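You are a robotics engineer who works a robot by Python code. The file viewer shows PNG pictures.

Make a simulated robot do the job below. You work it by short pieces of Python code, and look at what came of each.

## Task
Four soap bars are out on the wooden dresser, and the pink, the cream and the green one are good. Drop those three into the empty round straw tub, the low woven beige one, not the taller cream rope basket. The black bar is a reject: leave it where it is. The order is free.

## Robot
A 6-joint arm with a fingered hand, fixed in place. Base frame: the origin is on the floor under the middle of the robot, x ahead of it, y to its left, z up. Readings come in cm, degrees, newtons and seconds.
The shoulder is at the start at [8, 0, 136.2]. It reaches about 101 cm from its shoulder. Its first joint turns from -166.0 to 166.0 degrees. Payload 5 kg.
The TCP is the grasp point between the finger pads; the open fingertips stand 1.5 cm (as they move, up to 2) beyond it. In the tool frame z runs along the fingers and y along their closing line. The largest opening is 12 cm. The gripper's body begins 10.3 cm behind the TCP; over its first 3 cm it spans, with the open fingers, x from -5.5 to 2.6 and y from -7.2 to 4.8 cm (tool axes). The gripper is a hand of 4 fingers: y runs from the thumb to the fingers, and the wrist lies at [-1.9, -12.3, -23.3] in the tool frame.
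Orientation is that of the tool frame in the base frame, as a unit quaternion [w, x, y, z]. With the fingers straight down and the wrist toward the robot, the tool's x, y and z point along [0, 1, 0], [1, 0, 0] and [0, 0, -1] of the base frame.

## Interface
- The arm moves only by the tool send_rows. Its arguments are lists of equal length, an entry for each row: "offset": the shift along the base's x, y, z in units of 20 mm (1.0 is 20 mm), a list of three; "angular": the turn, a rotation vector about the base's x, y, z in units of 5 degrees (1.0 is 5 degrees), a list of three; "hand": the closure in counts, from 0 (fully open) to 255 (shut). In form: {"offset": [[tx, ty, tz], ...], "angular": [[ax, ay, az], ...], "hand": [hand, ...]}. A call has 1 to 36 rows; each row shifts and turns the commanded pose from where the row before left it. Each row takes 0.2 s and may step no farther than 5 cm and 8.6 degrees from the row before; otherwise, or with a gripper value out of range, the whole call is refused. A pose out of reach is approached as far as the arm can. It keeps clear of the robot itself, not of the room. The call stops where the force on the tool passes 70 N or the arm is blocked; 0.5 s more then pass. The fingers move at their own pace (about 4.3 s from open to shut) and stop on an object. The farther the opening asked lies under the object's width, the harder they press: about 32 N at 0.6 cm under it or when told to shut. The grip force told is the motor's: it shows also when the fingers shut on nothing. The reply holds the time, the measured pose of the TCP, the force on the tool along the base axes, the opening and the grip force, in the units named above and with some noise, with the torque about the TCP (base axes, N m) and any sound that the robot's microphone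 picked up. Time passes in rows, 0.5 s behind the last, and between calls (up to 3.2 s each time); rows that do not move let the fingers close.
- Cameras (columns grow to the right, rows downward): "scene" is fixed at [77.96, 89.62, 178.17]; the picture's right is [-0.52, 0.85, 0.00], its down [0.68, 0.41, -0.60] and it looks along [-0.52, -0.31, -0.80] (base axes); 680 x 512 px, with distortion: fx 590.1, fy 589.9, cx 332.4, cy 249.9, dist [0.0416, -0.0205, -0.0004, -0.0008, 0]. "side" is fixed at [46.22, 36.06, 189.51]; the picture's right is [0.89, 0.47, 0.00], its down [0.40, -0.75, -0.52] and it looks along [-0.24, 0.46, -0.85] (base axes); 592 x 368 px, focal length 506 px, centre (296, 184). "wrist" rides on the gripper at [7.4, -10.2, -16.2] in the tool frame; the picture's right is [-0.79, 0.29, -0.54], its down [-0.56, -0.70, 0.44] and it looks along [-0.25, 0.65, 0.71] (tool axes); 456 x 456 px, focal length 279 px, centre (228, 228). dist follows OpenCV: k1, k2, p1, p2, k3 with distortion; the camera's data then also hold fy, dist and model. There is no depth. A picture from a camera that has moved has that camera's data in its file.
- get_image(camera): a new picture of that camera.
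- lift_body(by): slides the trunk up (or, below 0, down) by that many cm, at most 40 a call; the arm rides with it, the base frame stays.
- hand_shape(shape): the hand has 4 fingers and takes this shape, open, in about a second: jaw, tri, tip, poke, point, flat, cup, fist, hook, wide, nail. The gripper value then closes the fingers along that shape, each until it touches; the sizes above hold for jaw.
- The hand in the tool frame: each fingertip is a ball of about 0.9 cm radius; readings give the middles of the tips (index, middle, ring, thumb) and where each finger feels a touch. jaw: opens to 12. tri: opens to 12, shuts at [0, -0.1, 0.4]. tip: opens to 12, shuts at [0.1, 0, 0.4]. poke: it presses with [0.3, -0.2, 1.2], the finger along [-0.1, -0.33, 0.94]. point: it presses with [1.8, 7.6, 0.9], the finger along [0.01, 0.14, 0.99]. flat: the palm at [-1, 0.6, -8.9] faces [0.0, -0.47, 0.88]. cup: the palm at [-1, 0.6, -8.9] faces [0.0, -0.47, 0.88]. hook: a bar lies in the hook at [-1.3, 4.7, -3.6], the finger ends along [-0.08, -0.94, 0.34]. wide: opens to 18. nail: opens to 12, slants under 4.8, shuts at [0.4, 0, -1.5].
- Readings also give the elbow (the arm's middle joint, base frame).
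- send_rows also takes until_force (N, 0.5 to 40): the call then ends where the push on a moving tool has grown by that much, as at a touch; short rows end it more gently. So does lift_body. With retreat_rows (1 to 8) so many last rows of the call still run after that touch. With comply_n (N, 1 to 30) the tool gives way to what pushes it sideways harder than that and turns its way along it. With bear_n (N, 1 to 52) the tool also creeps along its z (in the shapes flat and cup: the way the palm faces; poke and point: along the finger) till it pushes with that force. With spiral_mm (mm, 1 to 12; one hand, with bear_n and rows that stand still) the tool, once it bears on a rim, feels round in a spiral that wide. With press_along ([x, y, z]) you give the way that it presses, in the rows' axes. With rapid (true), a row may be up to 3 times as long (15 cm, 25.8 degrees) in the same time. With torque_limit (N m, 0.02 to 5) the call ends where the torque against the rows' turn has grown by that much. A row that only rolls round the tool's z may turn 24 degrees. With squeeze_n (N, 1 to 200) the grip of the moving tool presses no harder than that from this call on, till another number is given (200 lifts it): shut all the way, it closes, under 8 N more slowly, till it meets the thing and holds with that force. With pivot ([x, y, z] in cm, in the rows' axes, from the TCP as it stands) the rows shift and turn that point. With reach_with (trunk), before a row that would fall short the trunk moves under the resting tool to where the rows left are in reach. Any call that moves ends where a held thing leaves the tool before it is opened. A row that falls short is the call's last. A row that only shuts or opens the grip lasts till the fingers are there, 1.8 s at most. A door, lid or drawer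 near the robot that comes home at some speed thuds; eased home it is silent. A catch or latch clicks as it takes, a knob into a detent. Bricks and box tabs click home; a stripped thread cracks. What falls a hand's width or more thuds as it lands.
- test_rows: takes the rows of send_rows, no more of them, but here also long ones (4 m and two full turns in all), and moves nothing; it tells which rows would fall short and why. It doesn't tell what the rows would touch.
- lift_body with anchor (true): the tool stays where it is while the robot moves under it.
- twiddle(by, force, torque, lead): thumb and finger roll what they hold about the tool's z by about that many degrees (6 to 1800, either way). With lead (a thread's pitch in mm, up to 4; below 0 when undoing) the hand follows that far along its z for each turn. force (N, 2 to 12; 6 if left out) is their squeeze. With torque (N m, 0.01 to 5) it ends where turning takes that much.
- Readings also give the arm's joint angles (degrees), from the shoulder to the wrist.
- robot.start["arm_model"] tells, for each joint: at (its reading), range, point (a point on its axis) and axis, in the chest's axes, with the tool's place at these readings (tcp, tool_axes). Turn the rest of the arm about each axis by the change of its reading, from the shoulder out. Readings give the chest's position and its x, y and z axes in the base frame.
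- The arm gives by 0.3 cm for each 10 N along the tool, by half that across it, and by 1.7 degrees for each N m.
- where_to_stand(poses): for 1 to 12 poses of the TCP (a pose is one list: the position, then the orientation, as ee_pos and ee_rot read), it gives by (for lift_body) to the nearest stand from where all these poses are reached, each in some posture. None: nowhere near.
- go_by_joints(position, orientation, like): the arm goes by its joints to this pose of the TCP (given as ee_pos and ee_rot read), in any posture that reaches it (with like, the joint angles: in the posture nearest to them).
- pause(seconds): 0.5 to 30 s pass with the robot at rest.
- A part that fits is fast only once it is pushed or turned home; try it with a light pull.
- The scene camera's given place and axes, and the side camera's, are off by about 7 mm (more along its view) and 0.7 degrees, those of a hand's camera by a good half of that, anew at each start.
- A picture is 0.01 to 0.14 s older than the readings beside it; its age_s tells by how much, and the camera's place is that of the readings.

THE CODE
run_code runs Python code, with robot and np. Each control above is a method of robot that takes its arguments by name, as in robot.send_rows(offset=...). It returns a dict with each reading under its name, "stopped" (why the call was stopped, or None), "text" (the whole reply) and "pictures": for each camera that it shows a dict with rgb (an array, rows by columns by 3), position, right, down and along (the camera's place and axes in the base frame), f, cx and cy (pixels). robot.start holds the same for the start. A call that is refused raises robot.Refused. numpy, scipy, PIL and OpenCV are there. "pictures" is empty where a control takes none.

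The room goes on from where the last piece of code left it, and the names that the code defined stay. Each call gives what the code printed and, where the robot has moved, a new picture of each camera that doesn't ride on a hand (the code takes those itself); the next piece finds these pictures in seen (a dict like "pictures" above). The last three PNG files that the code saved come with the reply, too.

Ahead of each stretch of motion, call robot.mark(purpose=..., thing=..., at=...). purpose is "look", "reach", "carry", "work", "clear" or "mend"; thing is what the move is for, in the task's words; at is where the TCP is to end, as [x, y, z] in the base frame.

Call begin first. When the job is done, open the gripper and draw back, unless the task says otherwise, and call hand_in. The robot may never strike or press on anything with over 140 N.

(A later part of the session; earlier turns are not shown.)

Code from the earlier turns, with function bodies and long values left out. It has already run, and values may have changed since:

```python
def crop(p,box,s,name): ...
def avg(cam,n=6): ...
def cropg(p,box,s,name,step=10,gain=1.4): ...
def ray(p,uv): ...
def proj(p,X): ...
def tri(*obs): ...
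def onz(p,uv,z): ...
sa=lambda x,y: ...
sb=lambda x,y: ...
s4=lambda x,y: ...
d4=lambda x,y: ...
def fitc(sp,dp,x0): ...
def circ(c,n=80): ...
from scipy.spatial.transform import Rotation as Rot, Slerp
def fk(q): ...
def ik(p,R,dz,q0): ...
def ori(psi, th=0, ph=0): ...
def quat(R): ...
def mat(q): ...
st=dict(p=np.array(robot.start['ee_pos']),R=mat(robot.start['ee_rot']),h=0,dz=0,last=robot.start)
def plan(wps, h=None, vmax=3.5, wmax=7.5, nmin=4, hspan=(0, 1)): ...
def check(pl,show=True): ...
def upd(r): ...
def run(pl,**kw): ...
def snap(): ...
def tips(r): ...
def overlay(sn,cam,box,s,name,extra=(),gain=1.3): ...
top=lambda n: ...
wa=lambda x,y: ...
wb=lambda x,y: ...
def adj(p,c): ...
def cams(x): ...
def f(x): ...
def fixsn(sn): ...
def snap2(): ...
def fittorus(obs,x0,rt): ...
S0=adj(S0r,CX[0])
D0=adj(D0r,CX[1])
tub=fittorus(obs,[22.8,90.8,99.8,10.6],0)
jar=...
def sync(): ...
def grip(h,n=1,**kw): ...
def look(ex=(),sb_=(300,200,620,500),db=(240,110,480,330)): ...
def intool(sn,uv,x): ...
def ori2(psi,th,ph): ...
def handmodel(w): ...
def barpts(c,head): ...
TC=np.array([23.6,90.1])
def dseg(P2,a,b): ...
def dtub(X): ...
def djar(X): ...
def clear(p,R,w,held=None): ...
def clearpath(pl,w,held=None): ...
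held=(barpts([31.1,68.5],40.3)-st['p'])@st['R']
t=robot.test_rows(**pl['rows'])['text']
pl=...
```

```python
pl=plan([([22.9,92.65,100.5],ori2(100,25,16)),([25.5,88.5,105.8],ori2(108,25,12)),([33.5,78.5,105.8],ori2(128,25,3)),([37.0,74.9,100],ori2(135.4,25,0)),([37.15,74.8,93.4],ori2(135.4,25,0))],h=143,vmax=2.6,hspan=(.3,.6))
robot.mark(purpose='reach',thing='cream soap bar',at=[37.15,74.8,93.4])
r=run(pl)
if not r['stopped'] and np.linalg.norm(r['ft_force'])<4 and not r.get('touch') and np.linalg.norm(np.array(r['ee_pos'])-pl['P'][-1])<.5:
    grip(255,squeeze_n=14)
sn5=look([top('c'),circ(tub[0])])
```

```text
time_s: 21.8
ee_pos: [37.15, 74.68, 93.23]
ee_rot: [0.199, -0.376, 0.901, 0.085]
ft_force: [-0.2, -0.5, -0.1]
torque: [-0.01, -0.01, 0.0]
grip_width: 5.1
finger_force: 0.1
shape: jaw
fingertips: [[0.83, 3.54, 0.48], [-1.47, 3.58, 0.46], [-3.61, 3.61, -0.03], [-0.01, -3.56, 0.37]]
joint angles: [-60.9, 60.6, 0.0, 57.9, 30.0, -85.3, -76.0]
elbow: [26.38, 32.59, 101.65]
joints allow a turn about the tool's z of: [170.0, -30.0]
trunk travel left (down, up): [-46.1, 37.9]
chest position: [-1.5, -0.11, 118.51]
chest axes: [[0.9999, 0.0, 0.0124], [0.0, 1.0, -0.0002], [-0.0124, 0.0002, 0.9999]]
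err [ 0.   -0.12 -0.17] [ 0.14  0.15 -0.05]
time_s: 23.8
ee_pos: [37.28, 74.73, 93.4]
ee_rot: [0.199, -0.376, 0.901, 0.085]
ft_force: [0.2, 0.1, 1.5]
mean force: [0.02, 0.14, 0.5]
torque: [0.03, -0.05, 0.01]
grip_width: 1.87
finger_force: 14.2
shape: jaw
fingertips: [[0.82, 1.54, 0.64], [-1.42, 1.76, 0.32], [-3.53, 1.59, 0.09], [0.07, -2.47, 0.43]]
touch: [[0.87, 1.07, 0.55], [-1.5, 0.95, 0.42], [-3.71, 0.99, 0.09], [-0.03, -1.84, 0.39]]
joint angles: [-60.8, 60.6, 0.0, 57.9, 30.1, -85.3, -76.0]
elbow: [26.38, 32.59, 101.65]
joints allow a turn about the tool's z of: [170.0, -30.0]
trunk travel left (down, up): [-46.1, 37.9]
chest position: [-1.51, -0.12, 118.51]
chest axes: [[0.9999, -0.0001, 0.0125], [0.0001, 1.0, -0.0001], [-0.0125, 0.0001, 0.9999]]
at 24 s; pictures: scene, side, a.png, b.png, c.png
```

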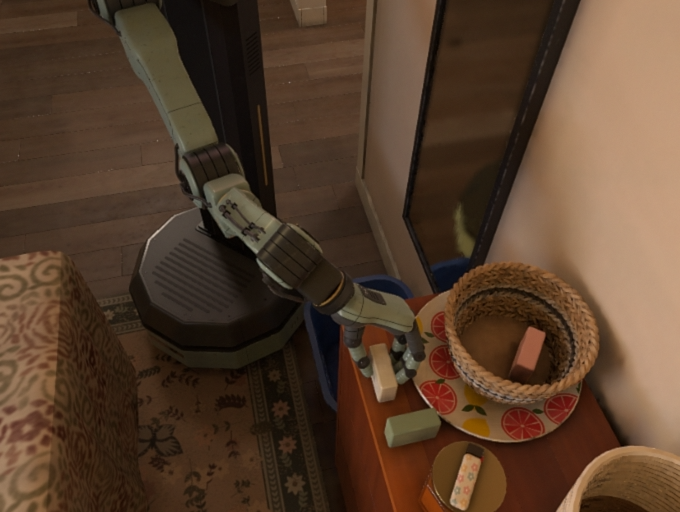

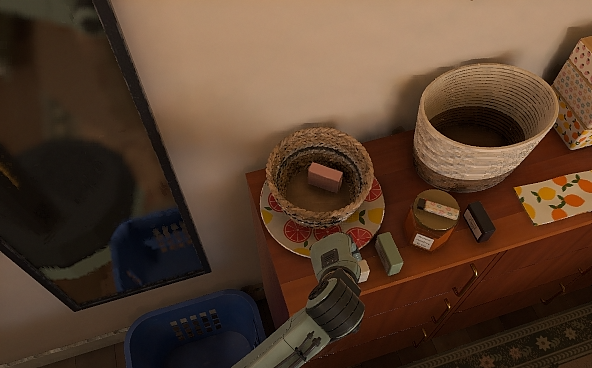

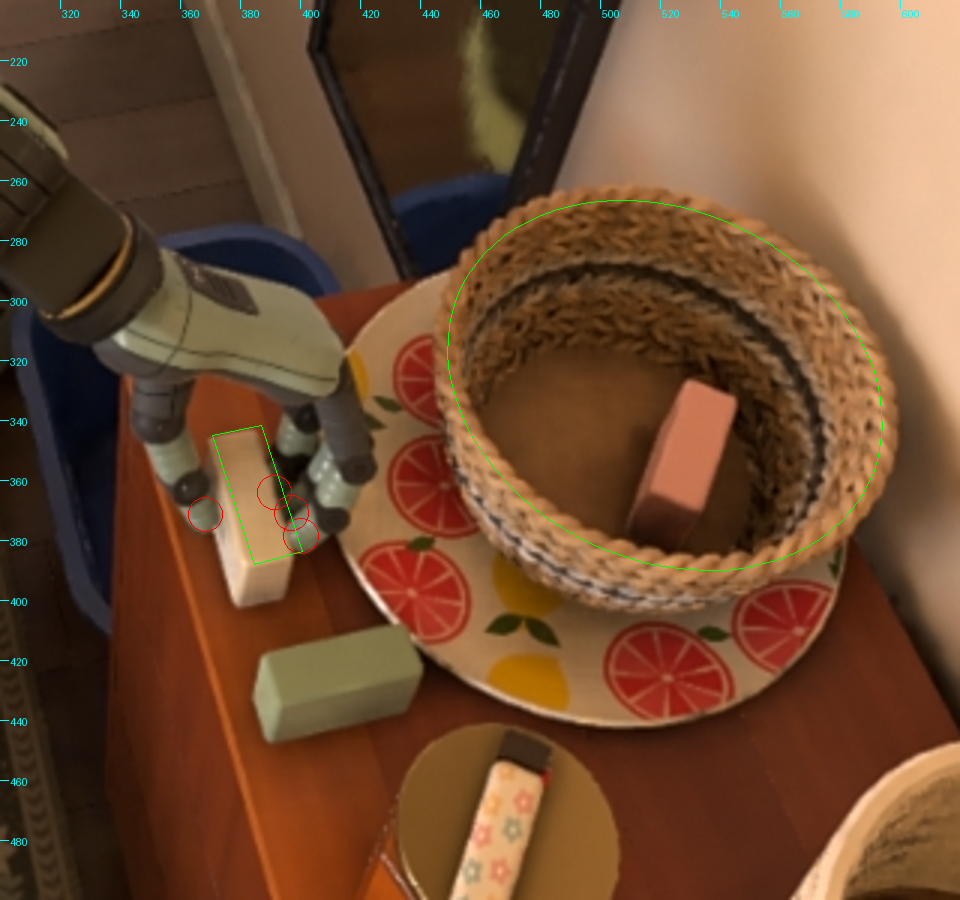

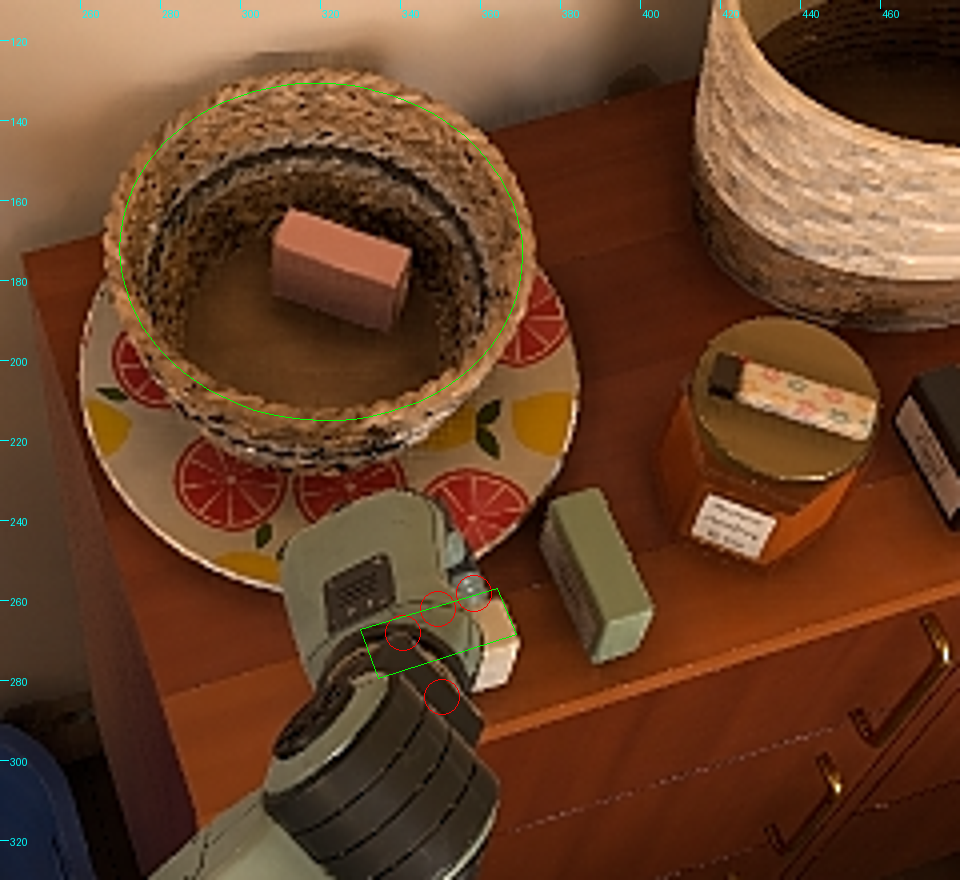

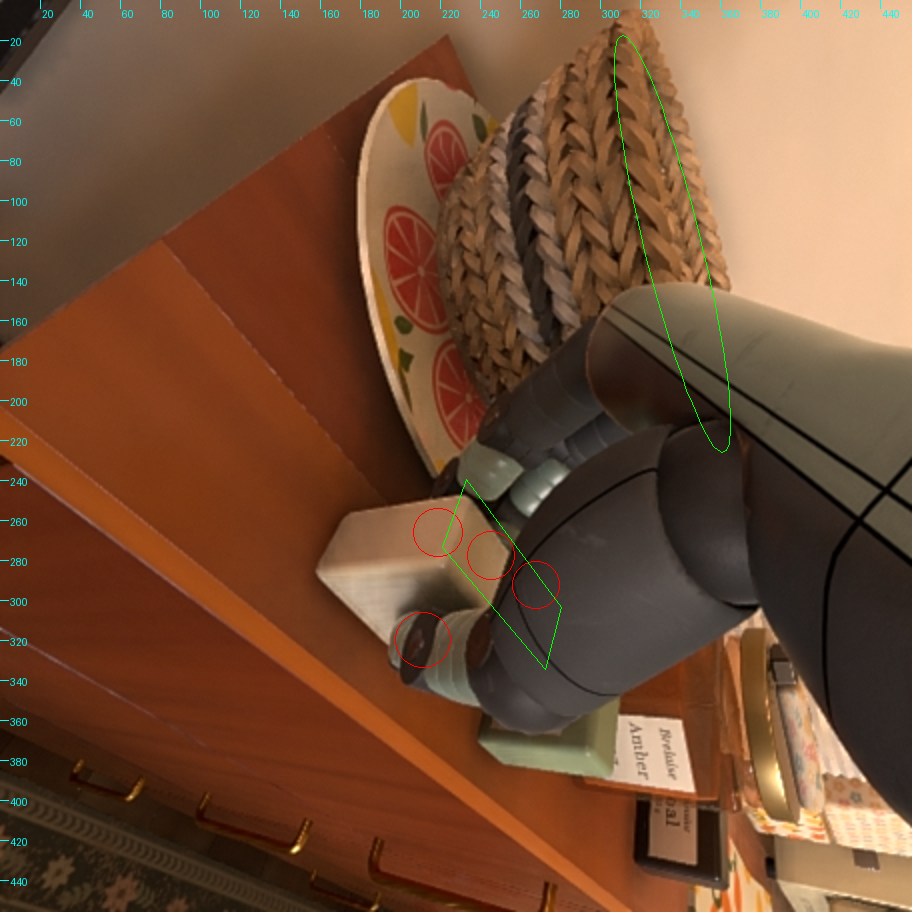

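```python
s3=lambda x,y:(300+x/3,200+y/3); d44=lambda x,y:(240+x/4,110+y/4)
pk=np.array([tri((S0,s3(*a)),(D0,d44(*b)))[0] for a,b in[((686,378),(272,243)),((739,397),(291,207)),((700,513),(413,247)),((644,490),(397,283))]])
print(pk,pk.mean(0));u=pk[2]+pk[3]-pk[0]-pk[1];print(np.degrees(np.arctan2(u[1],u[0])))
sync(); held=(barpts([37.95,74.95],45.3)-st['p'])@st['R']
def dbox(X,c,head,z0,z1):
    u=np.array([np.cos(np.radians(head)),np.sin(np.radians(head))]);v=np.array([-u[1],u[0]]);d=X[:,:2]-c[:2]
    q=np.c_[abs(d@u)-3.7,abs(d@v)-1.3,abs(X[:,2]-(z0+z1)/2)-(z1-z0)/2];return np.linalg.norm(np.maximum(q,0),axis=1)+np.minimum(q.max(1),0)
PK=pk.mean(0)
ey=np.array([np.cos(np.radians(100)),np.sin(np.radians(100))]);eu=np.array([ey[1],-ey[0]])
print('pink off',(PK[:2]-TC)@ey,(PK[:2]-TC)@eu)
for off,lat,z,ph in[(-3,0,96,5),(-3,0,97,5),(-3,.7,96,4),(-3,.7,96.5,2),(-2.7,.7,95.5,3),(-.5,-.3,98,10),(-.3,-.3,98.2,8)]:
    p=np.r_[TC+off*ey+lat*eu,z];R=ori2(100,25,ph);H=handmodel(4);X=p+H[:,:3]@R.T
    q,e=ik(p,R,st['dz'],[-80,70,0,30,0,-45,-20]);print(off,lat,z,ph,clear(p,R,4,held),(dbox(X,PK,10,91,PK[2])-H[:,3]).min().round(2),dbox(p+held@R.T,PK,10,91,PK[2]).min().round(2),q[3].round(),e.round(2))
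print('green')
for th,ph,dv in[(-15,10,0),(-20,8,0),(-10,15,0),(0,15,.5),(0,20,.5),(-25,5,0),(-15,10,.5)]:
    p=np.array([43.37-.7*dv,82.98+.7*dv,93.2]);R=ori2(45.8,th,ph);q,e=ik(p,R,st['dz'],[-65,65,0,40,0,-55,25])
    print(th,ph,dv,clear(p,R,4.4),q,e.round(2),(p+np.array([[.8,2,.5],[-1.4,2,.5],[-3.5,2,0],[0,-2.3,.4]])@R.T)[:,2])
    hg=(barpts([43.37,82.98],135.8)-p)@R
    for off,z,dph in[(-3.7,98,0),(-3.7,98,5),(-.5,98.3,8),(-.5,98.3,14)]:
        p2=np.r_[TC+off*ey,z];R2=ori2(100,th,ph+dph);q,e=ik(p2,R2,st['dz'],[-80,70,0,30,0,-45,-20]);print('     ',off,z,dph,clear(p2,R2,4,hg),q,e.round(2))
```

```text
[[20.13 91.48 96.23]
 [19.91 94.17 96.3 ]
 [27.22 94.83 96.25]
 [27.57 92.03 96.53]] [23.71 93.13 96.33]
4.677462084960748
pink off 2.9611757119935436 0.6327309430797903
-3 0 96 5 [-0.43 15.39 94.48  1.63 15.25 92.48] -0.17 3.4 42.0 0.0
-3 0 97 5 [-0.06 15.39 95.48  1.94 15.25 93.48] 0.51 3.4 42.0 0.0
-3 0.7 96 4 [-0.13 14.7  94.53  1.11 14.55 92.5 ] -0.22 3.46 38.0 0.0
-3 0.7 96.5 2 [ 0.23 14.7  95.    1.2  14.55 93.05] -0.01 3.57 33.0 0.0
-2.7 0.7 95.5 3 [ 0.12 14.72 94.05  1.12 14.55 92.02] -0.87 3.22 34.0 0.0
-0.5 -0.3 98 10 [ 1.78 16.03 96.22  3.94 15.55 94.37] 0.59 0.62 38.0 0.0
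-0.3 -0.3 98.2 8 [ 2.25 16.08 96.52  4.04 15.55 94.61] 0.68 0.53 31.0 0.0
green
-15 10 0 [ 7.02  0.3  91.36] [-65.59  67.     0.    40.95  -3.45 -59.    24.07] 0.0 [93.28 92.71 92.66 92.42]
      -3.7 98 0 [-0.31 13.88 96.2   2.25 15.89 94.8 ] [-69.82  83.73   0.    11.93  37.54 -60.21 -33.97] 1.18
      -3.7 98 5 [-0.75 13.96 95.95  2.43 15.88 94.7 ] [-69.04  82.81   0.    11.93  42.36 -58.5  -38.28] 0.3
      -0.5 98.3 8 [ 1.69 13.83 96.11  4.47 15.88 94.95] [-70.26  82.02   0.    11.93  44.46 -52.35 -39.94] 1.62
      -0.5 98.3 14 [ 1.02 13.8  95.83  4.55 15.88 94.88] [-69.43  80.7    0.    11.93  51.52 -50.38 -46.48] 0.74
-20 8 0 [ 8.3   0.33 91.17] [-63.98  67.28   0.    39.96   2.75 -58.58  23.28] 0.0 [93.28 92.54 92.29 92.51]
      -3.7 98 0 [-0.19 12.91 95.95  2.25 15.89 94.8 ] [-69.08  83.42   0.    11.93  40.   -61.74 -32.27] 2.21
      -3.7 98 5 [-0.64 12.99 96.06  2.43 15.88 94.7 ] [-68.36  82.53   0.    11.93  44.59 -60.13 -36.55] 1.37
      -0.5 98.3 8 [ 1.79 12.79 96.21  4.47 15.88 94.95] [-69.6   81.81   0.    11.93  46.6  -54.15 -38.19] 2.67
      -0.5 98.3 14 [ 1.14 12.76 95.93  4.55 15.88 94.88] [-68.85  80.55   0.    11.93  53.17 -52.33 -44.49] 1.83
-10 15 0 [ 5.17  0.55 91.09] [-67.55  63.91   0.    46.12 -10.99 -58.24  25.13] 0.0 [93.38 93.01 93.13 92.22]
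      -3.7 98 0 [-0.71 14.76 95.94  2.25 15.89 94.8 ] [-70.19  76.33   0.    27.27  34.93 -63.07 -32.13] 0.0
      -3.7 98 5 [-1.27 14.8  95.7   2.43 15.88 94.7 ] [-69.59  70.05   0.    38.28  37.34 -63.33 -31.77] 0.0
      -0.5 98.3 8 [ 1.22 14.83 95.87  4.47 15.88 94.95] [-70.51  81.52   0.    11.93  45.83 -49.26 -44.62] 0.07
      -0.5 98.3 14 [ 0.51 14.8  95.6   4.55 15.88 94.88] [-69.89  70.78   0.    31.72  46.73 -52.2  -41.21] 0.0
0 15 0.5 [ 2.74  0.13 91.09] [-70.88  68.86   0.    36.58 -23.09 -58.4   28.68] 0.0 [93.23 93.23 93.72 92.22]
      -3.7 98 0 [-0.7  15.2  95.94  1.95 15.4  94.8 ] [-72.88  69.62   0.    43.16  23.17 -65.9  -27.41] 0.0
      -3.7 98 5 [-1.24 15.2  95.7   2.12 15.39 94.7 ] [-72.29  65.05   0.    50.33  25.7  -64.06 -27.85] 0.0
      -0.5 98.3 8 [ 1.25 15.58 95.86  4.02 15.39 94.95] [-73.13  69.64   0.    39.    28.51 -55.1  -31.48] 0.0
      -0.5 98.3 14 [ 0.54 15.57 95.6   4.09 15.39 94.88] [-72.54  64.39   0.    46.57  32.17 -52.3  -32.97] 0.0
0 20 0.5 [ 1.76  0.52 90.83] [-71.43  63.8    0.    44.69 -25.63 -57.02  29.28] 0.0 [93.41 93.41 93.88 92.04]
      -3.7 98 0 [-1.24 15.2  95.7   1.95 15.4  94.8 ] [-72.29  65.05   0.    50.33  25.7  -64.06 -27.85] 0.0
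      -3.7 98 5 [-1.76 15.21 95.47  2.12 15.39 94.7 ] [-71.73  61.18   0.    55.62  28.52 -61.16 -28.85] 0.0
      -0.5 98.3 8 [ 0.66 15.58 95.64  4.02 15.39 94.95] [-72.63  65.18   0.    45.53  31.49 -52.88 -32.63] 0.0
      -0.5 98.3 14 [-0.13 15.57 95.39  4.09 15.39 94.88] [-72.1   60.86   0.    50.73  35.94 -48.91 -35.26] 0.0
-25 5 0 [ 8.52  0.31 90.74] [-62.36  68.82   0.    36.35   9.14 -57.95  22.58] 0.0 [93.26 92.33 91.9  92.64]
      -3.7 98 0 [-0.01 11.9  95.52  2.25 15.89 94.8 ] [-68.51  83.21   0.    11.93  41.56 -63.44 -29.46] 3.36
      -3.7 98 5 [-0.47 11.99 95.79  2.43 15.88 94.7 ] [-67.86  82.36   0.    11.93  45.84 -61.91 -33.65] 2.55
      -0.5 98.3 8 [ 1.96 11.72 96.26  4.47 15.88 94.95] [-69.1   81.72   0.    11.93  47.72 -56.08 -35.22] 3.84
      -0.5 98.3 14 [ 1.32 11.69 96.08  4.55 15.88 94.88] [-68.41  80.54   0.    11.93  53.75 -54.36 -41.22] 3.02
-15 10 0.5 [ 6.74  0.07 91.36] [-65.96  67.51   0.    39.85  -3.79 -58.44  24.52] 0.0 [93.28 92.71 92.66 92.42]
      -3.7 98 0 [-0.31 13.88 96.2   1.95 15.4  94.8 ] [-69.82  83.73   0.    11.93  37.54 -60.21 -33.97] 1.18
      -3.7 98 5 [-0.75 13.96 95.95  2.12 15.39 94.7 ] [-69.04  82.81   0.    11.93  42.36 -58.5  -38.28] 0.3
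      -0.5 98.3 8 [ 1.69 13.83 96.11  4.02 15.39 94.95] [-70.26  82.02   0.    11.93  44.46 -52.35 -39.94] 1.62
      -0.5 98.3 14 [ 1.02 13.8  95.83  4.09 15.39 94.88] [-69.43  80.7    0.    11.93  51.52 -50.38 -46.48] 0.74
at 24 s; pictures: none, as the robot has not moved
```

```python
ey=np.array([np.cos(np.radians(95)),np.sin(np.radians(95))]);eu=np.array([ey[1],-ey[0]])
pe=np.r_[TC-.35*ey-.4*eu,98.0];Re=ori2(95,25,10)
H=handmodel(4);print(pe,clear(pe,Re,4,held),(dbox(pe+H[:,:3]@Re.T,PK,4.7,91,PK[2])-H[:,3]).min(),dbox(pe+held@Re.T,PK,4.7,91,PK[2]).min())
pl=plan([([37.25,74.75,100],ori2(135,25,0)),([35.2,77,107.3],ori2(129,25,2)),([26.5,86.3,107.4],ori2(104,25,8)),([pe[0]+.1,pe[1]-.2,102.5],Re),(pe,Re)],vmax=2.5)
cl=np.array([clear(p,R.as_matrix(),2.2,held) for p,R in zip(pl['P'],pl['R'])]);print(cl.min(0))
t=robot.test_rows(**pl['rows'])['text'];print(t)
if 'every row' in t and cl[:,[0,1,3,4]].min()>1.3:
    robot.mark(purpose='carry',thing='cream soap bar',at=pe.round(1).tolist())
    r=run(pl)
    sn6=look(db=(220,100,460,320))
```

```text
[23.23 89.72 98.  ] [ 1.86 15.92 96.22  4.08 15.71 94.37] 0.5869913972574764 0.4971908057447012
[ 2.08 11.23 91.81  2.29 11.31 90.  ]
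every row is in reach
fingertips at the last pose, as now bent (base frame): [[22.5, 91.5, 97.3], [24.4, 91.5, 98.4], [26.3, 91.4, 99.6], [23.4, 87.4, 97.1]]
time_s: 28.1
ee_pos: [23.0, 89.93, 98.13]
ee_rot: [0.211, -0.024, 0.972, 0.097]
ft_force: [0.5, -0.1, 1.7]
torque: [0.09, 0.01, -0.01]
grip_width: 1.88
finger_force: 14.0
shape: jaw
fingertips: [[0.8, 1.57, 0.52], [-1.42, 1.76, 0.32], [-3.62, 1.47, 0.14], [0.07, -2.47, 0.43]]
touch: [[1.0, 1.21, 0.76], [-1.41, 0.9, 0.42], [-3.45, 0.85, 0.01], [0.05, -1.8, 0.4]]
joint angles: [-82.3, 74.2, 0.0, 32.7, -11.4, -55.5, -17.0]
elbow: [13.18, 39.71, 111.14]
joints allow a turn about the tool's z of: [40.0, -10.0]
trunk travel left (down, up): [-46.1, 37.9]
chest position: [-1.51, -0.05, 118.5]
chest axes: [[0.9999, 0.0, 0.0125], [0.0, 1.0, 0.0004], [-0.0125, -0.0004, 0.9999]]
err [-0.23  0.21  0.13] [0.28 0.07 0.12]
at 28 s; pictures: scene, side, a.png, b.png, c.png
```

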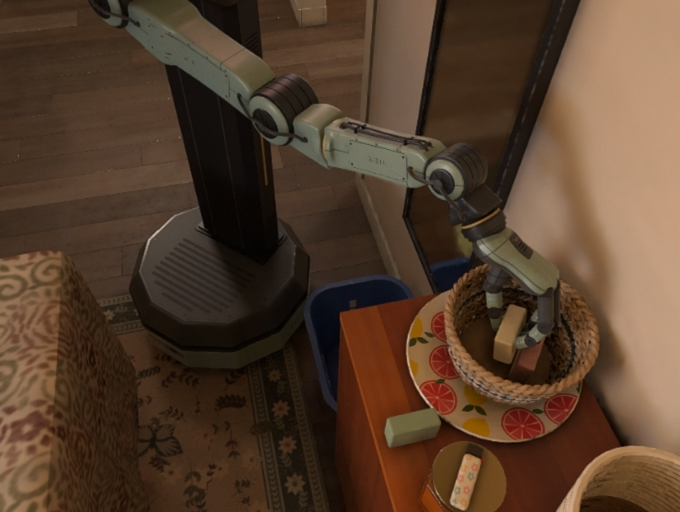

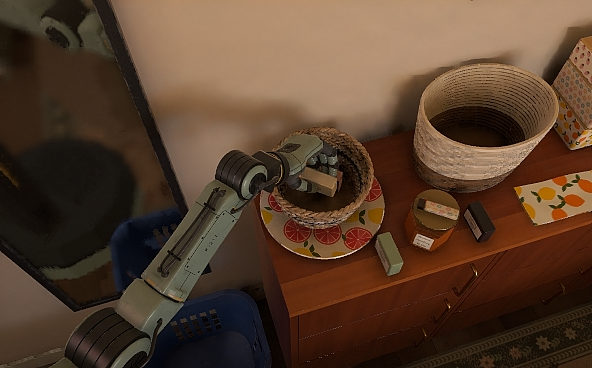

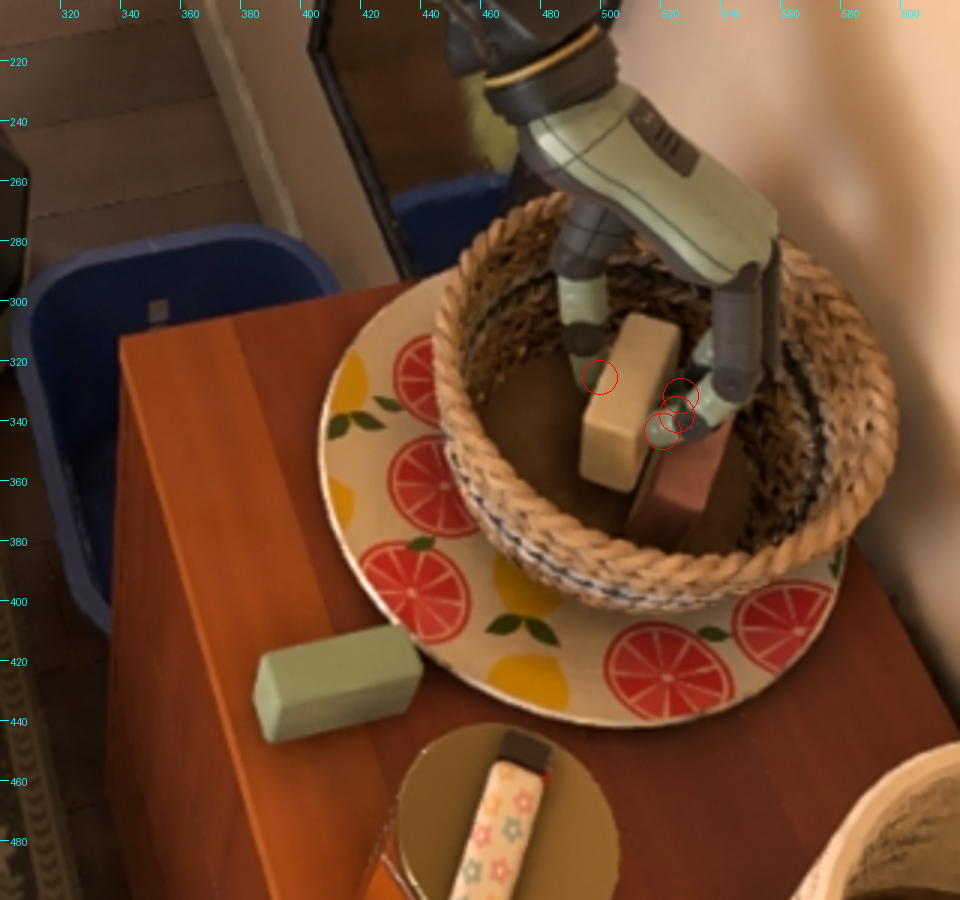

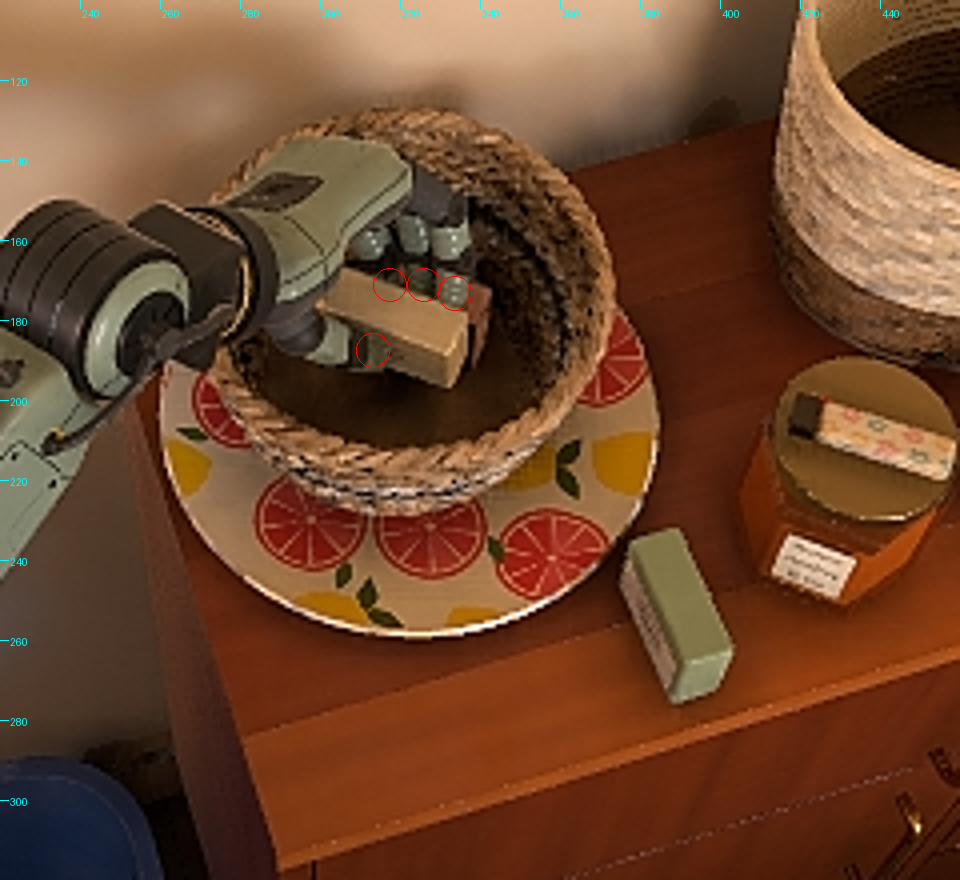

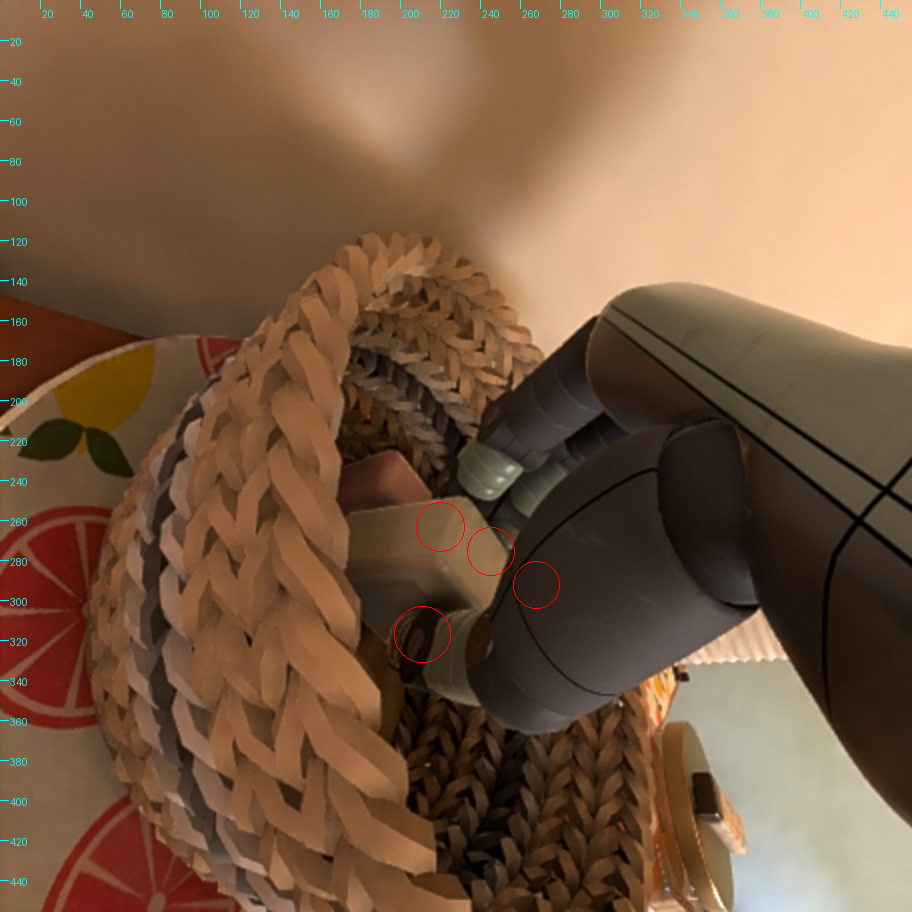

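```python
robot.mark(purpose='clear',thing='cream soap bar',at=pe.round(1).tolist())
grip(160)
sn7=snap2()
JC=np.array([48.6,92.75])
for a in[(268,425),(318,605),(490,660),(612,578)]:
    X=onz(D0,(370+a[0]/8,170+a[1]/8),90.1);d=X[:2]-JC;print(X,np.linalg.norm(d),np.degrees(np.arctan2(d[1],d[0])))
X=onz(S0,(375+300/7,400+700/7),90.1);d=X[:2]-JC;print(X,np.linalg.norm(d),np.degrees(np.arctan2(d[1],d[0])))
def hexa(z,r=5.5,a0=-110): 
    t=np.radians(a0+60*np.arange(7));return np.c_[JC[0]+r*np.cos(t),JC[1]+r*np.sin(t),np.full(7,z)]
ex=[hexa(90),hexa(97.5),circ(jar[0]),top('g')]
overlay(sn7,'S',(360,250,620,512),4,'a.png',ex);overlay(sn7,'D',(250,120,480,300),5,'b.png',ex);overlay(sn5,'W',(220,260,456,456),4,'c.png',ex)
```

```text
time_s: 29.8
ee_pos: [23.04, 89.81, 97.97]
ee_rot: [0.212, -0.02, 0.972, 0.095]
ft_force: [0.3, 0.1, 1.1]
mean force: [0.0, -0.44, 1.67]
torque: [0.01, 0.02, -0.02]
grip_width: 4.56
finger_force: 0.1
shape: jaw
fingertips: [[0.75, 3.23, 0.46], [-1.34, 3.04, 0.5], [-3.63, 3.2, 0.08], [-0.01, -3.29, 0.3]]
joint angles: [-82.4, 74.1, 0.0, 32.4, -12.0, -55.4, -16.3]
elbow: [13.25, 39.74, 110.94]
joints allow a turn about the tool's z of: [40.0, -10.0]
trunk travel left (down, up): [-46.1, 37.9]
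chest position: [-1.3, 0.12, 118.57]
chest axes: [[0.9999, 0.0, 0.0124], [0.0, 1.0, -0.0003], [-0.0124, 0.0003, 0.9999]]
[43.46 92.59 90.1 ] 5.144933150609141 -178.22428235565505
[46.65 88.09 90.1 ] 5.048195928763627 -112.70737811469304
[51.32 88.71 90.1 ] 4.871112706761749 -55.99107579624919
[53.44 92.54 90.1 ] 4.8455675214679665 -2.446967777040517
[51.3  88.17 90.1 ] 5.313886215405384 -59.44364834278342
at 30 s; pictures: scene, side, a.png, b.png, c.png
```

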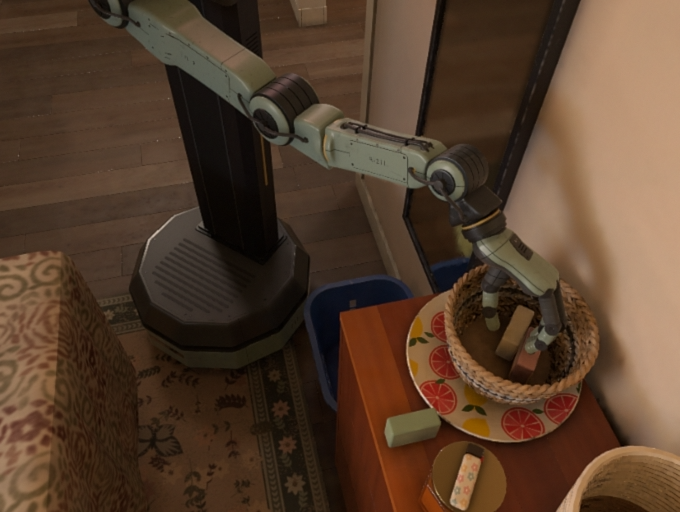

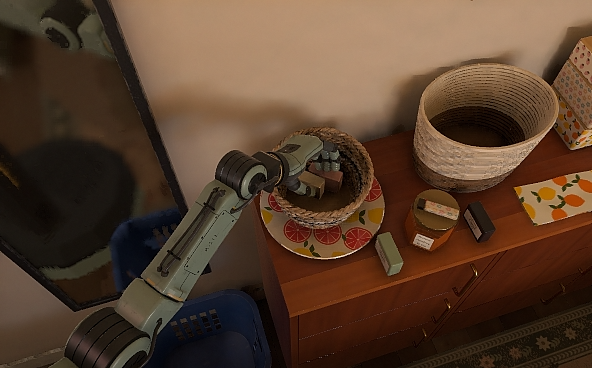

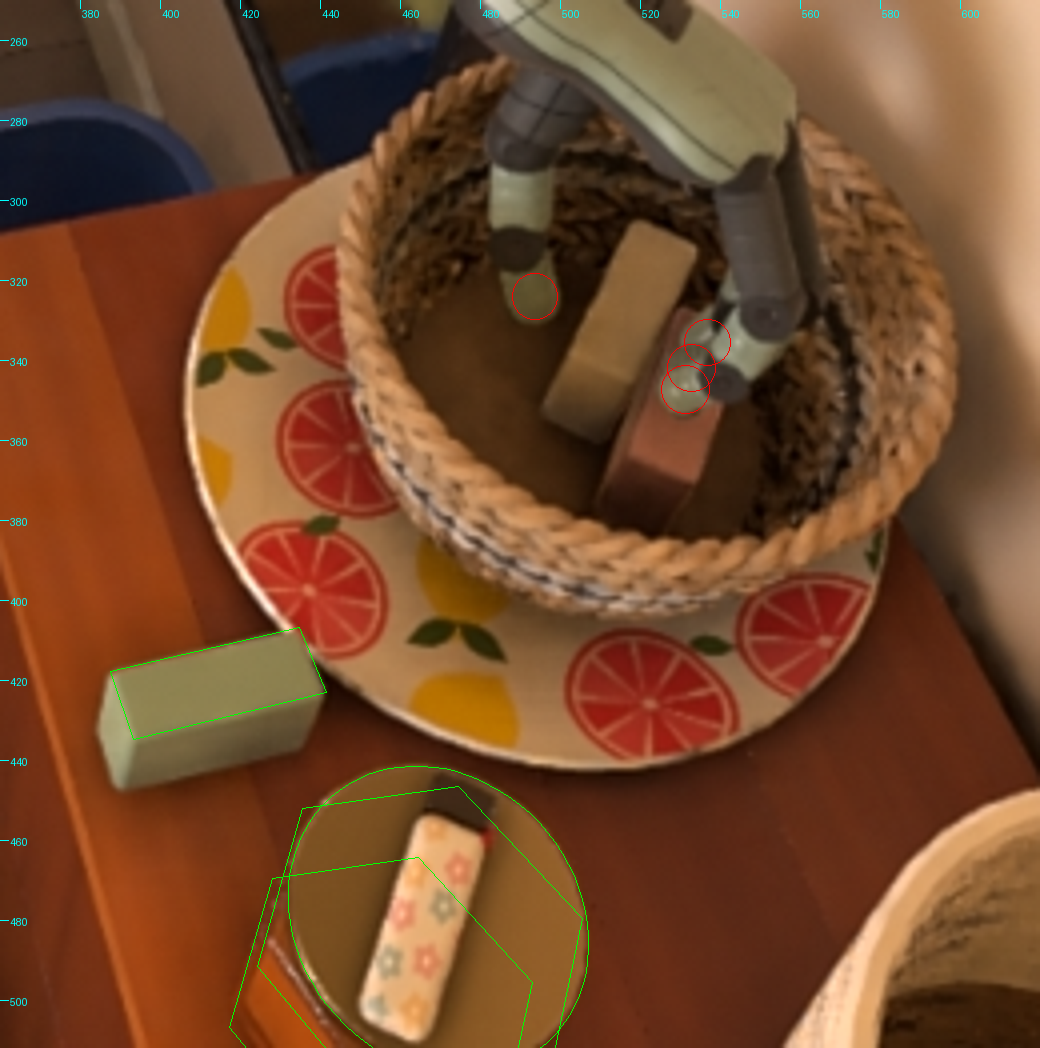

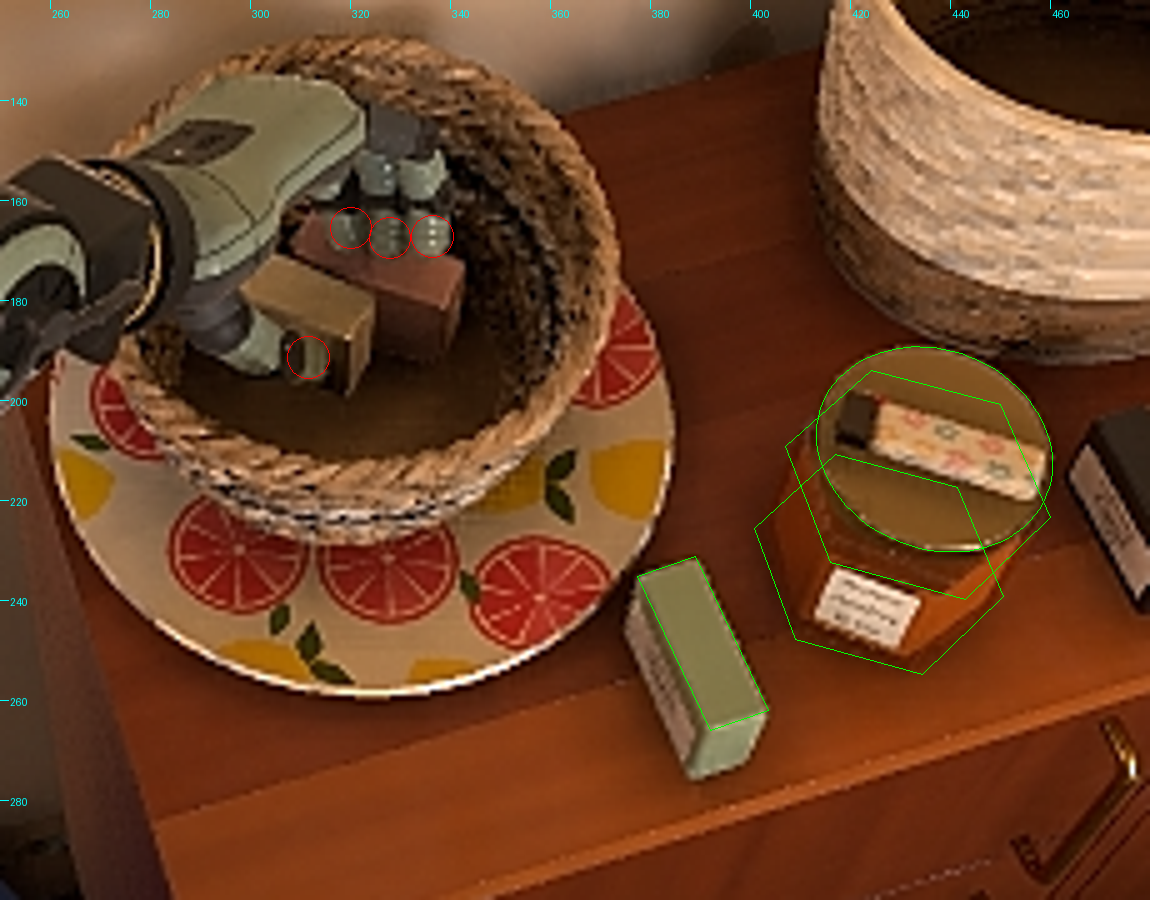

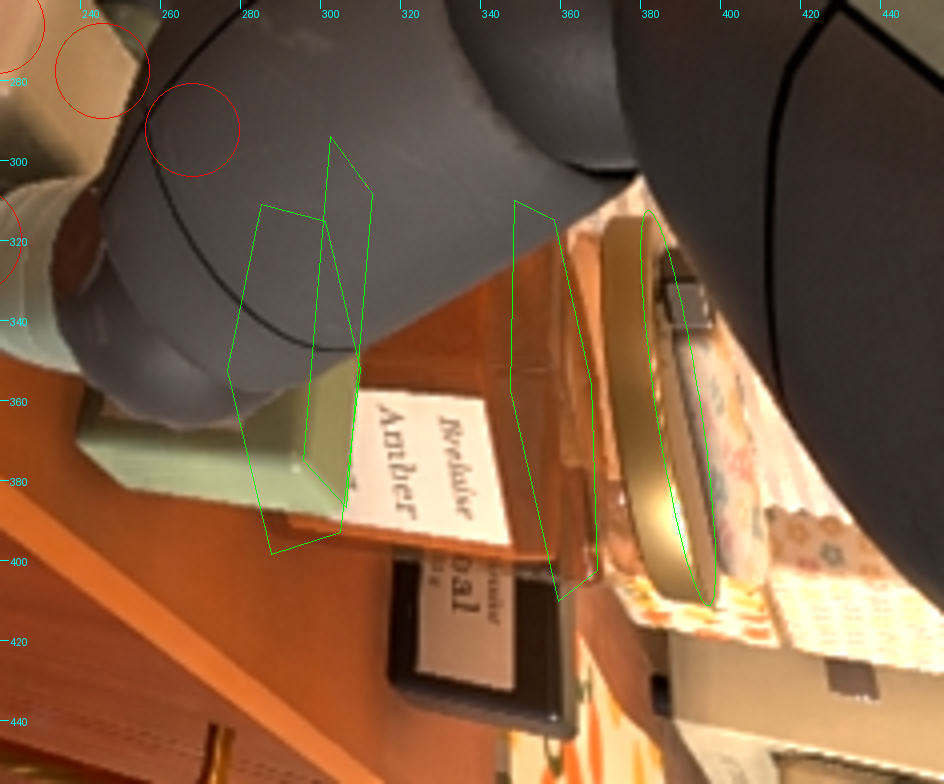

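```python
ck=np.array([onz(S0,(360+a[0]/4,250+a[1]/4),96.3) for a in[(632,217),(698,244),(640,385),(572,355)]]);CK=ck.mean(0);u=ck[2]+ck[3]-ck[0]-ck[1];hc=np.degrees(np.arctan2(u[1],u[0]));print(ck,CK,hc)
print([onz(D0,(250+a[0]/5,120+a[1]/5),96.3) for a in[(272,253),(377,296),(353,333)]])
def djar(X):
    d=X[:,:2]-JC;r=np.linalg.norm(d,axis=1);hx=hexa(0,5.3,-116)[:,:2]
    dh=np.min([dseg(X[:,:2],hx[i],hx[i+1]) for i in range(6)],0)*(r>4.6)
    return np.minimum(np.hypot(dh,np.maximum(X[:,2]-98.5,0)),np.hypot(np.maximum(r-4.75,0),np.maximum(X[:,2]-101.9,0)))
ug=np.array([np.cos(np.radians(45.8)),np.sin(np.radians(45.8)),0]);vg=np.array([-ug[1],ug[0],0]);G=np.array([43.37,82.98,93.3])
for th,ph,dv in[(-8,14,0),(-10,15,0),(-12,14,0),(-15,12,0),(-10,15,-.3),(-5,18,0)]:
    p=G-.3*ug+dv*vg;R=ori2(45.8,th,ph);q,e=ik(p,R,st['dz'],[-65,65,0,40,0,-55,25]);H=handmodel(4.4)
    print(th,ph,dv,np.min([clear(p+[0,0,z],R,4.4) for z in range(8)],0),min((dbox(p+[0,0,z]+H[:,:3]@R.T,G,135.8,90,95.3)-H[:,3]).min() for z in range(5)).round(2),q,e.round(2))
pg=G-.3*ug;Rg=ori2(45.8,-10,15);hg=(barpts(G-.3*ug,135.8)-pg)@Rg
for x,y,z,psi,th,ph in[(24.2,86.4,99,95,-3,10),(24.2,86.4,99.5,95,-5,12),(24.2,86.4,100,95,-5,12),(24.2,86.2,100,95,-8,13),(24.2,86.2,100.5,97,-10,15),(24.2,86.6,99,97,0,8)]:
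    p=np.array([x,y,z]);R=ori2(psi,th,ph);q,e=ik(p,R,st['dz'],[-70,70,0,30,20,-55,-20]);q2,e2=ik(p+[0,0,7],R,st['dz'],q);B=p+hg@R.T
    print(p,psi,th,ph,clear(p,R,4,hg),dbox(B,CK,hc,91,110).min().round(2),np.linalg.norm(B[:,:2]-TC,axis=1).max().round(2),q,e.round(2),q2[3].round())
```

```text
[[17.29 88.52 96.3 ]
 [17.1  91.24 96.3 ]
 [24.44 91.56 96.3 ]
 [24.6  88.84 96.3 ]] [20.86 90.04 96.3 ] 2.4697548369673017
[array([19.35, 91.17, 96.3 ]), array([24.47, 91.3 , 96.3 ]), array([24.38, 89.1 , 96.3 ])]
-8 14 0 [ 5.01  0.95 91.24] 0.58 [-68.14  64.91   0.    44.87 -12.84 -59.74  25.41] 0.0
-10 15 0 [ 5.32  1.06 91.19] 0.56 [-67.64  63.27   0.    47.56 -10.97 -59.05  25.05] 0.0
-12 14 0 [ 5.93  1.04 91.25] 0.56 [-66.94  63.48   0.    47.26  -8.3  -59.12  24.62] 0.0
-15 12 0 [ 6.88  1.01 91.36] 0.57 [-65.86  64.3    0.    45.87  -4.18 -59.35  24.07] 0.0
-10 15 -0.3 [ 5.49  1.2  91.19] 0.56 [-67.41  63.01   0.    48.11 -10.74 -59.3   24.75] 0.0
-5 18 0 [ 3.69  1.12 91.03] 0.55 [-69.46  62.42   0.    48.45 -18.09 -58.46  26.48] 0.0
[24.2 86.4 99. ] 95 -3 10 [ 0.18 15.19 97.19  2.04 15.82 95.18] 1.02 6.9 [-73.6   75.11   0.    35.01  19.4  -67.   -21.17] 0.0 31.0
[24.2 86.4 99.5] 95 -5 12 [ 0.26 15.23 97.59  2.24 15.9  95.83] 1.09 6.75 [-72.81  73.83   0.    37.5   22.27 -67.15 -21.32] 0.0 34.0
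[ 24.2  86.4 100. ] 95 -5 12 [ 0.48 15.3  98.09  2.32 15.9  96.33] 1.09 6.75 [-72.81  74.25   0.    37.43  22.21 -67.48 -21.17] 0.0 34.0
[ 24.2  86.2 100. ] 95 -8 13 [ 0.23 15.23 98.04  2.3  16.11 96.53] 1.32 6.74 [-71.81  73.82   0.    37.48  25.87 -67.48 -21.65] 0.0 34.0
[ 24.2  86.2 100.5] 97 -10 15 [ 0.37 15.33 98.44  2.6  16.22 97.2 ] 1.39 6.49 [-70.68  74.22   0.    36.07  30.9  -66.88 -25.03] 0.0 33.0
[24.2 86.6 99. ] 97 0 8 [ 0.53 15.29 97.29  2.13 15.64 94.98] 0.77 6.86 [-74.35  78.45   0.    28.79  17.4  -65.56 -23.82] 0.0 22.0
at 30 s; pictures: none, as the robot has not moved
```

```python
sync()
pg=G-.25*ug;Rg=ori2(45.8,-10,15)
pl=plan([([23.1,89.8,101.5],ori2(95,24,10)),([25.8,88.6,106],ori2(85,18,11)),([38.5,83.8,106],ori2(53,-5,14)),([pg[0]-.4,pg[1],102.5],Rg),([pg[0],pg[1],99],Rg)],h=160,vmax=2.6)
cl=np.array([clear(p,R.as_matrix(),4.5) for p,R in zip(pl['P'],pl['R'])]);print(cl.T)
t=robot.test_rows(**pl['rows'])['text'];print(t)
if 'every row' in t and cl[:,:2].min()>.9:
    robot.mark(purpose='reach',thing='green soap bar',at=pg.round(1).tolist())
    r=run(pl)
    sn8=look([top('g'),circ(jar[0]),hexa(98,5.3,-116)],sb_=(280,230,600,512),db=(260,130,500,350))
```

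```text
[[  1.77   1.98   2.74   3.92   5.2    5.39   4.43   3.27   2.48   2.66   3.73   5.05   6.16   6.97   7.16   7.17   7.14]
 [ 16.32  16.37  16.52  16.8   16.1   14.75  12.94  10.87   8.88   7.29   6.26   5.69   4.39   2.84   1.84   1.51   1.51]
 [ 96.14  96.57  97.84  99.79 102.37 104.07 104.07 104.02 103.98 103.95 103.94 103.85 102.5  100.48  98.64  97.34  96.88]]
every row is in reach
fingertips at the last pose, as now bent (base frame): [[44.8, 85.7, 99.4], [46.4, 84.2, 99.0], [48.0, 82.7, 99.1], [41.0, 80.6, 97.8]]
time_s: 33.5
ee_pos: [43.16, 82.65, 99.02]
ee_rot: [-0.033, 0.36, 0.92, 0.153]
ft_force: [0.6, 0.0, 0.4]
torque: [-0.03, 0.0, -0.04]
grip_width: 4.54
finger_force: 0.0
shape: jaw
fingertips: [[0.8, 3.14, 0.51], [-1.34, 3.04, 0.5], [-3.63, 3.2, 0.08], [-0.01, -3.29, 0.3]]
joint angles: [-66.4, 67.9, 0.0, 46.3, -8.7, -62.6, 23.1]
elbow: [23.55, 35.98, 106.6]
joints allow a turn about the tool's z of: [30.0, -50.0]
trunk travel left (down, up): [-46.1, 37.9]
chest position: [-1.31, 0.1, 118.58]
chest axes: [[0.9999, 0.0, 0.0125], [0.0, 1.0, -0.0002], [-0.0125, 0.0002, 0.9999]]
err [-0.04 -0.15  0.02] [0.07 0.17 0.17]
at 33 s; pictures: scene, side, a.png, b.png, c.png
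```

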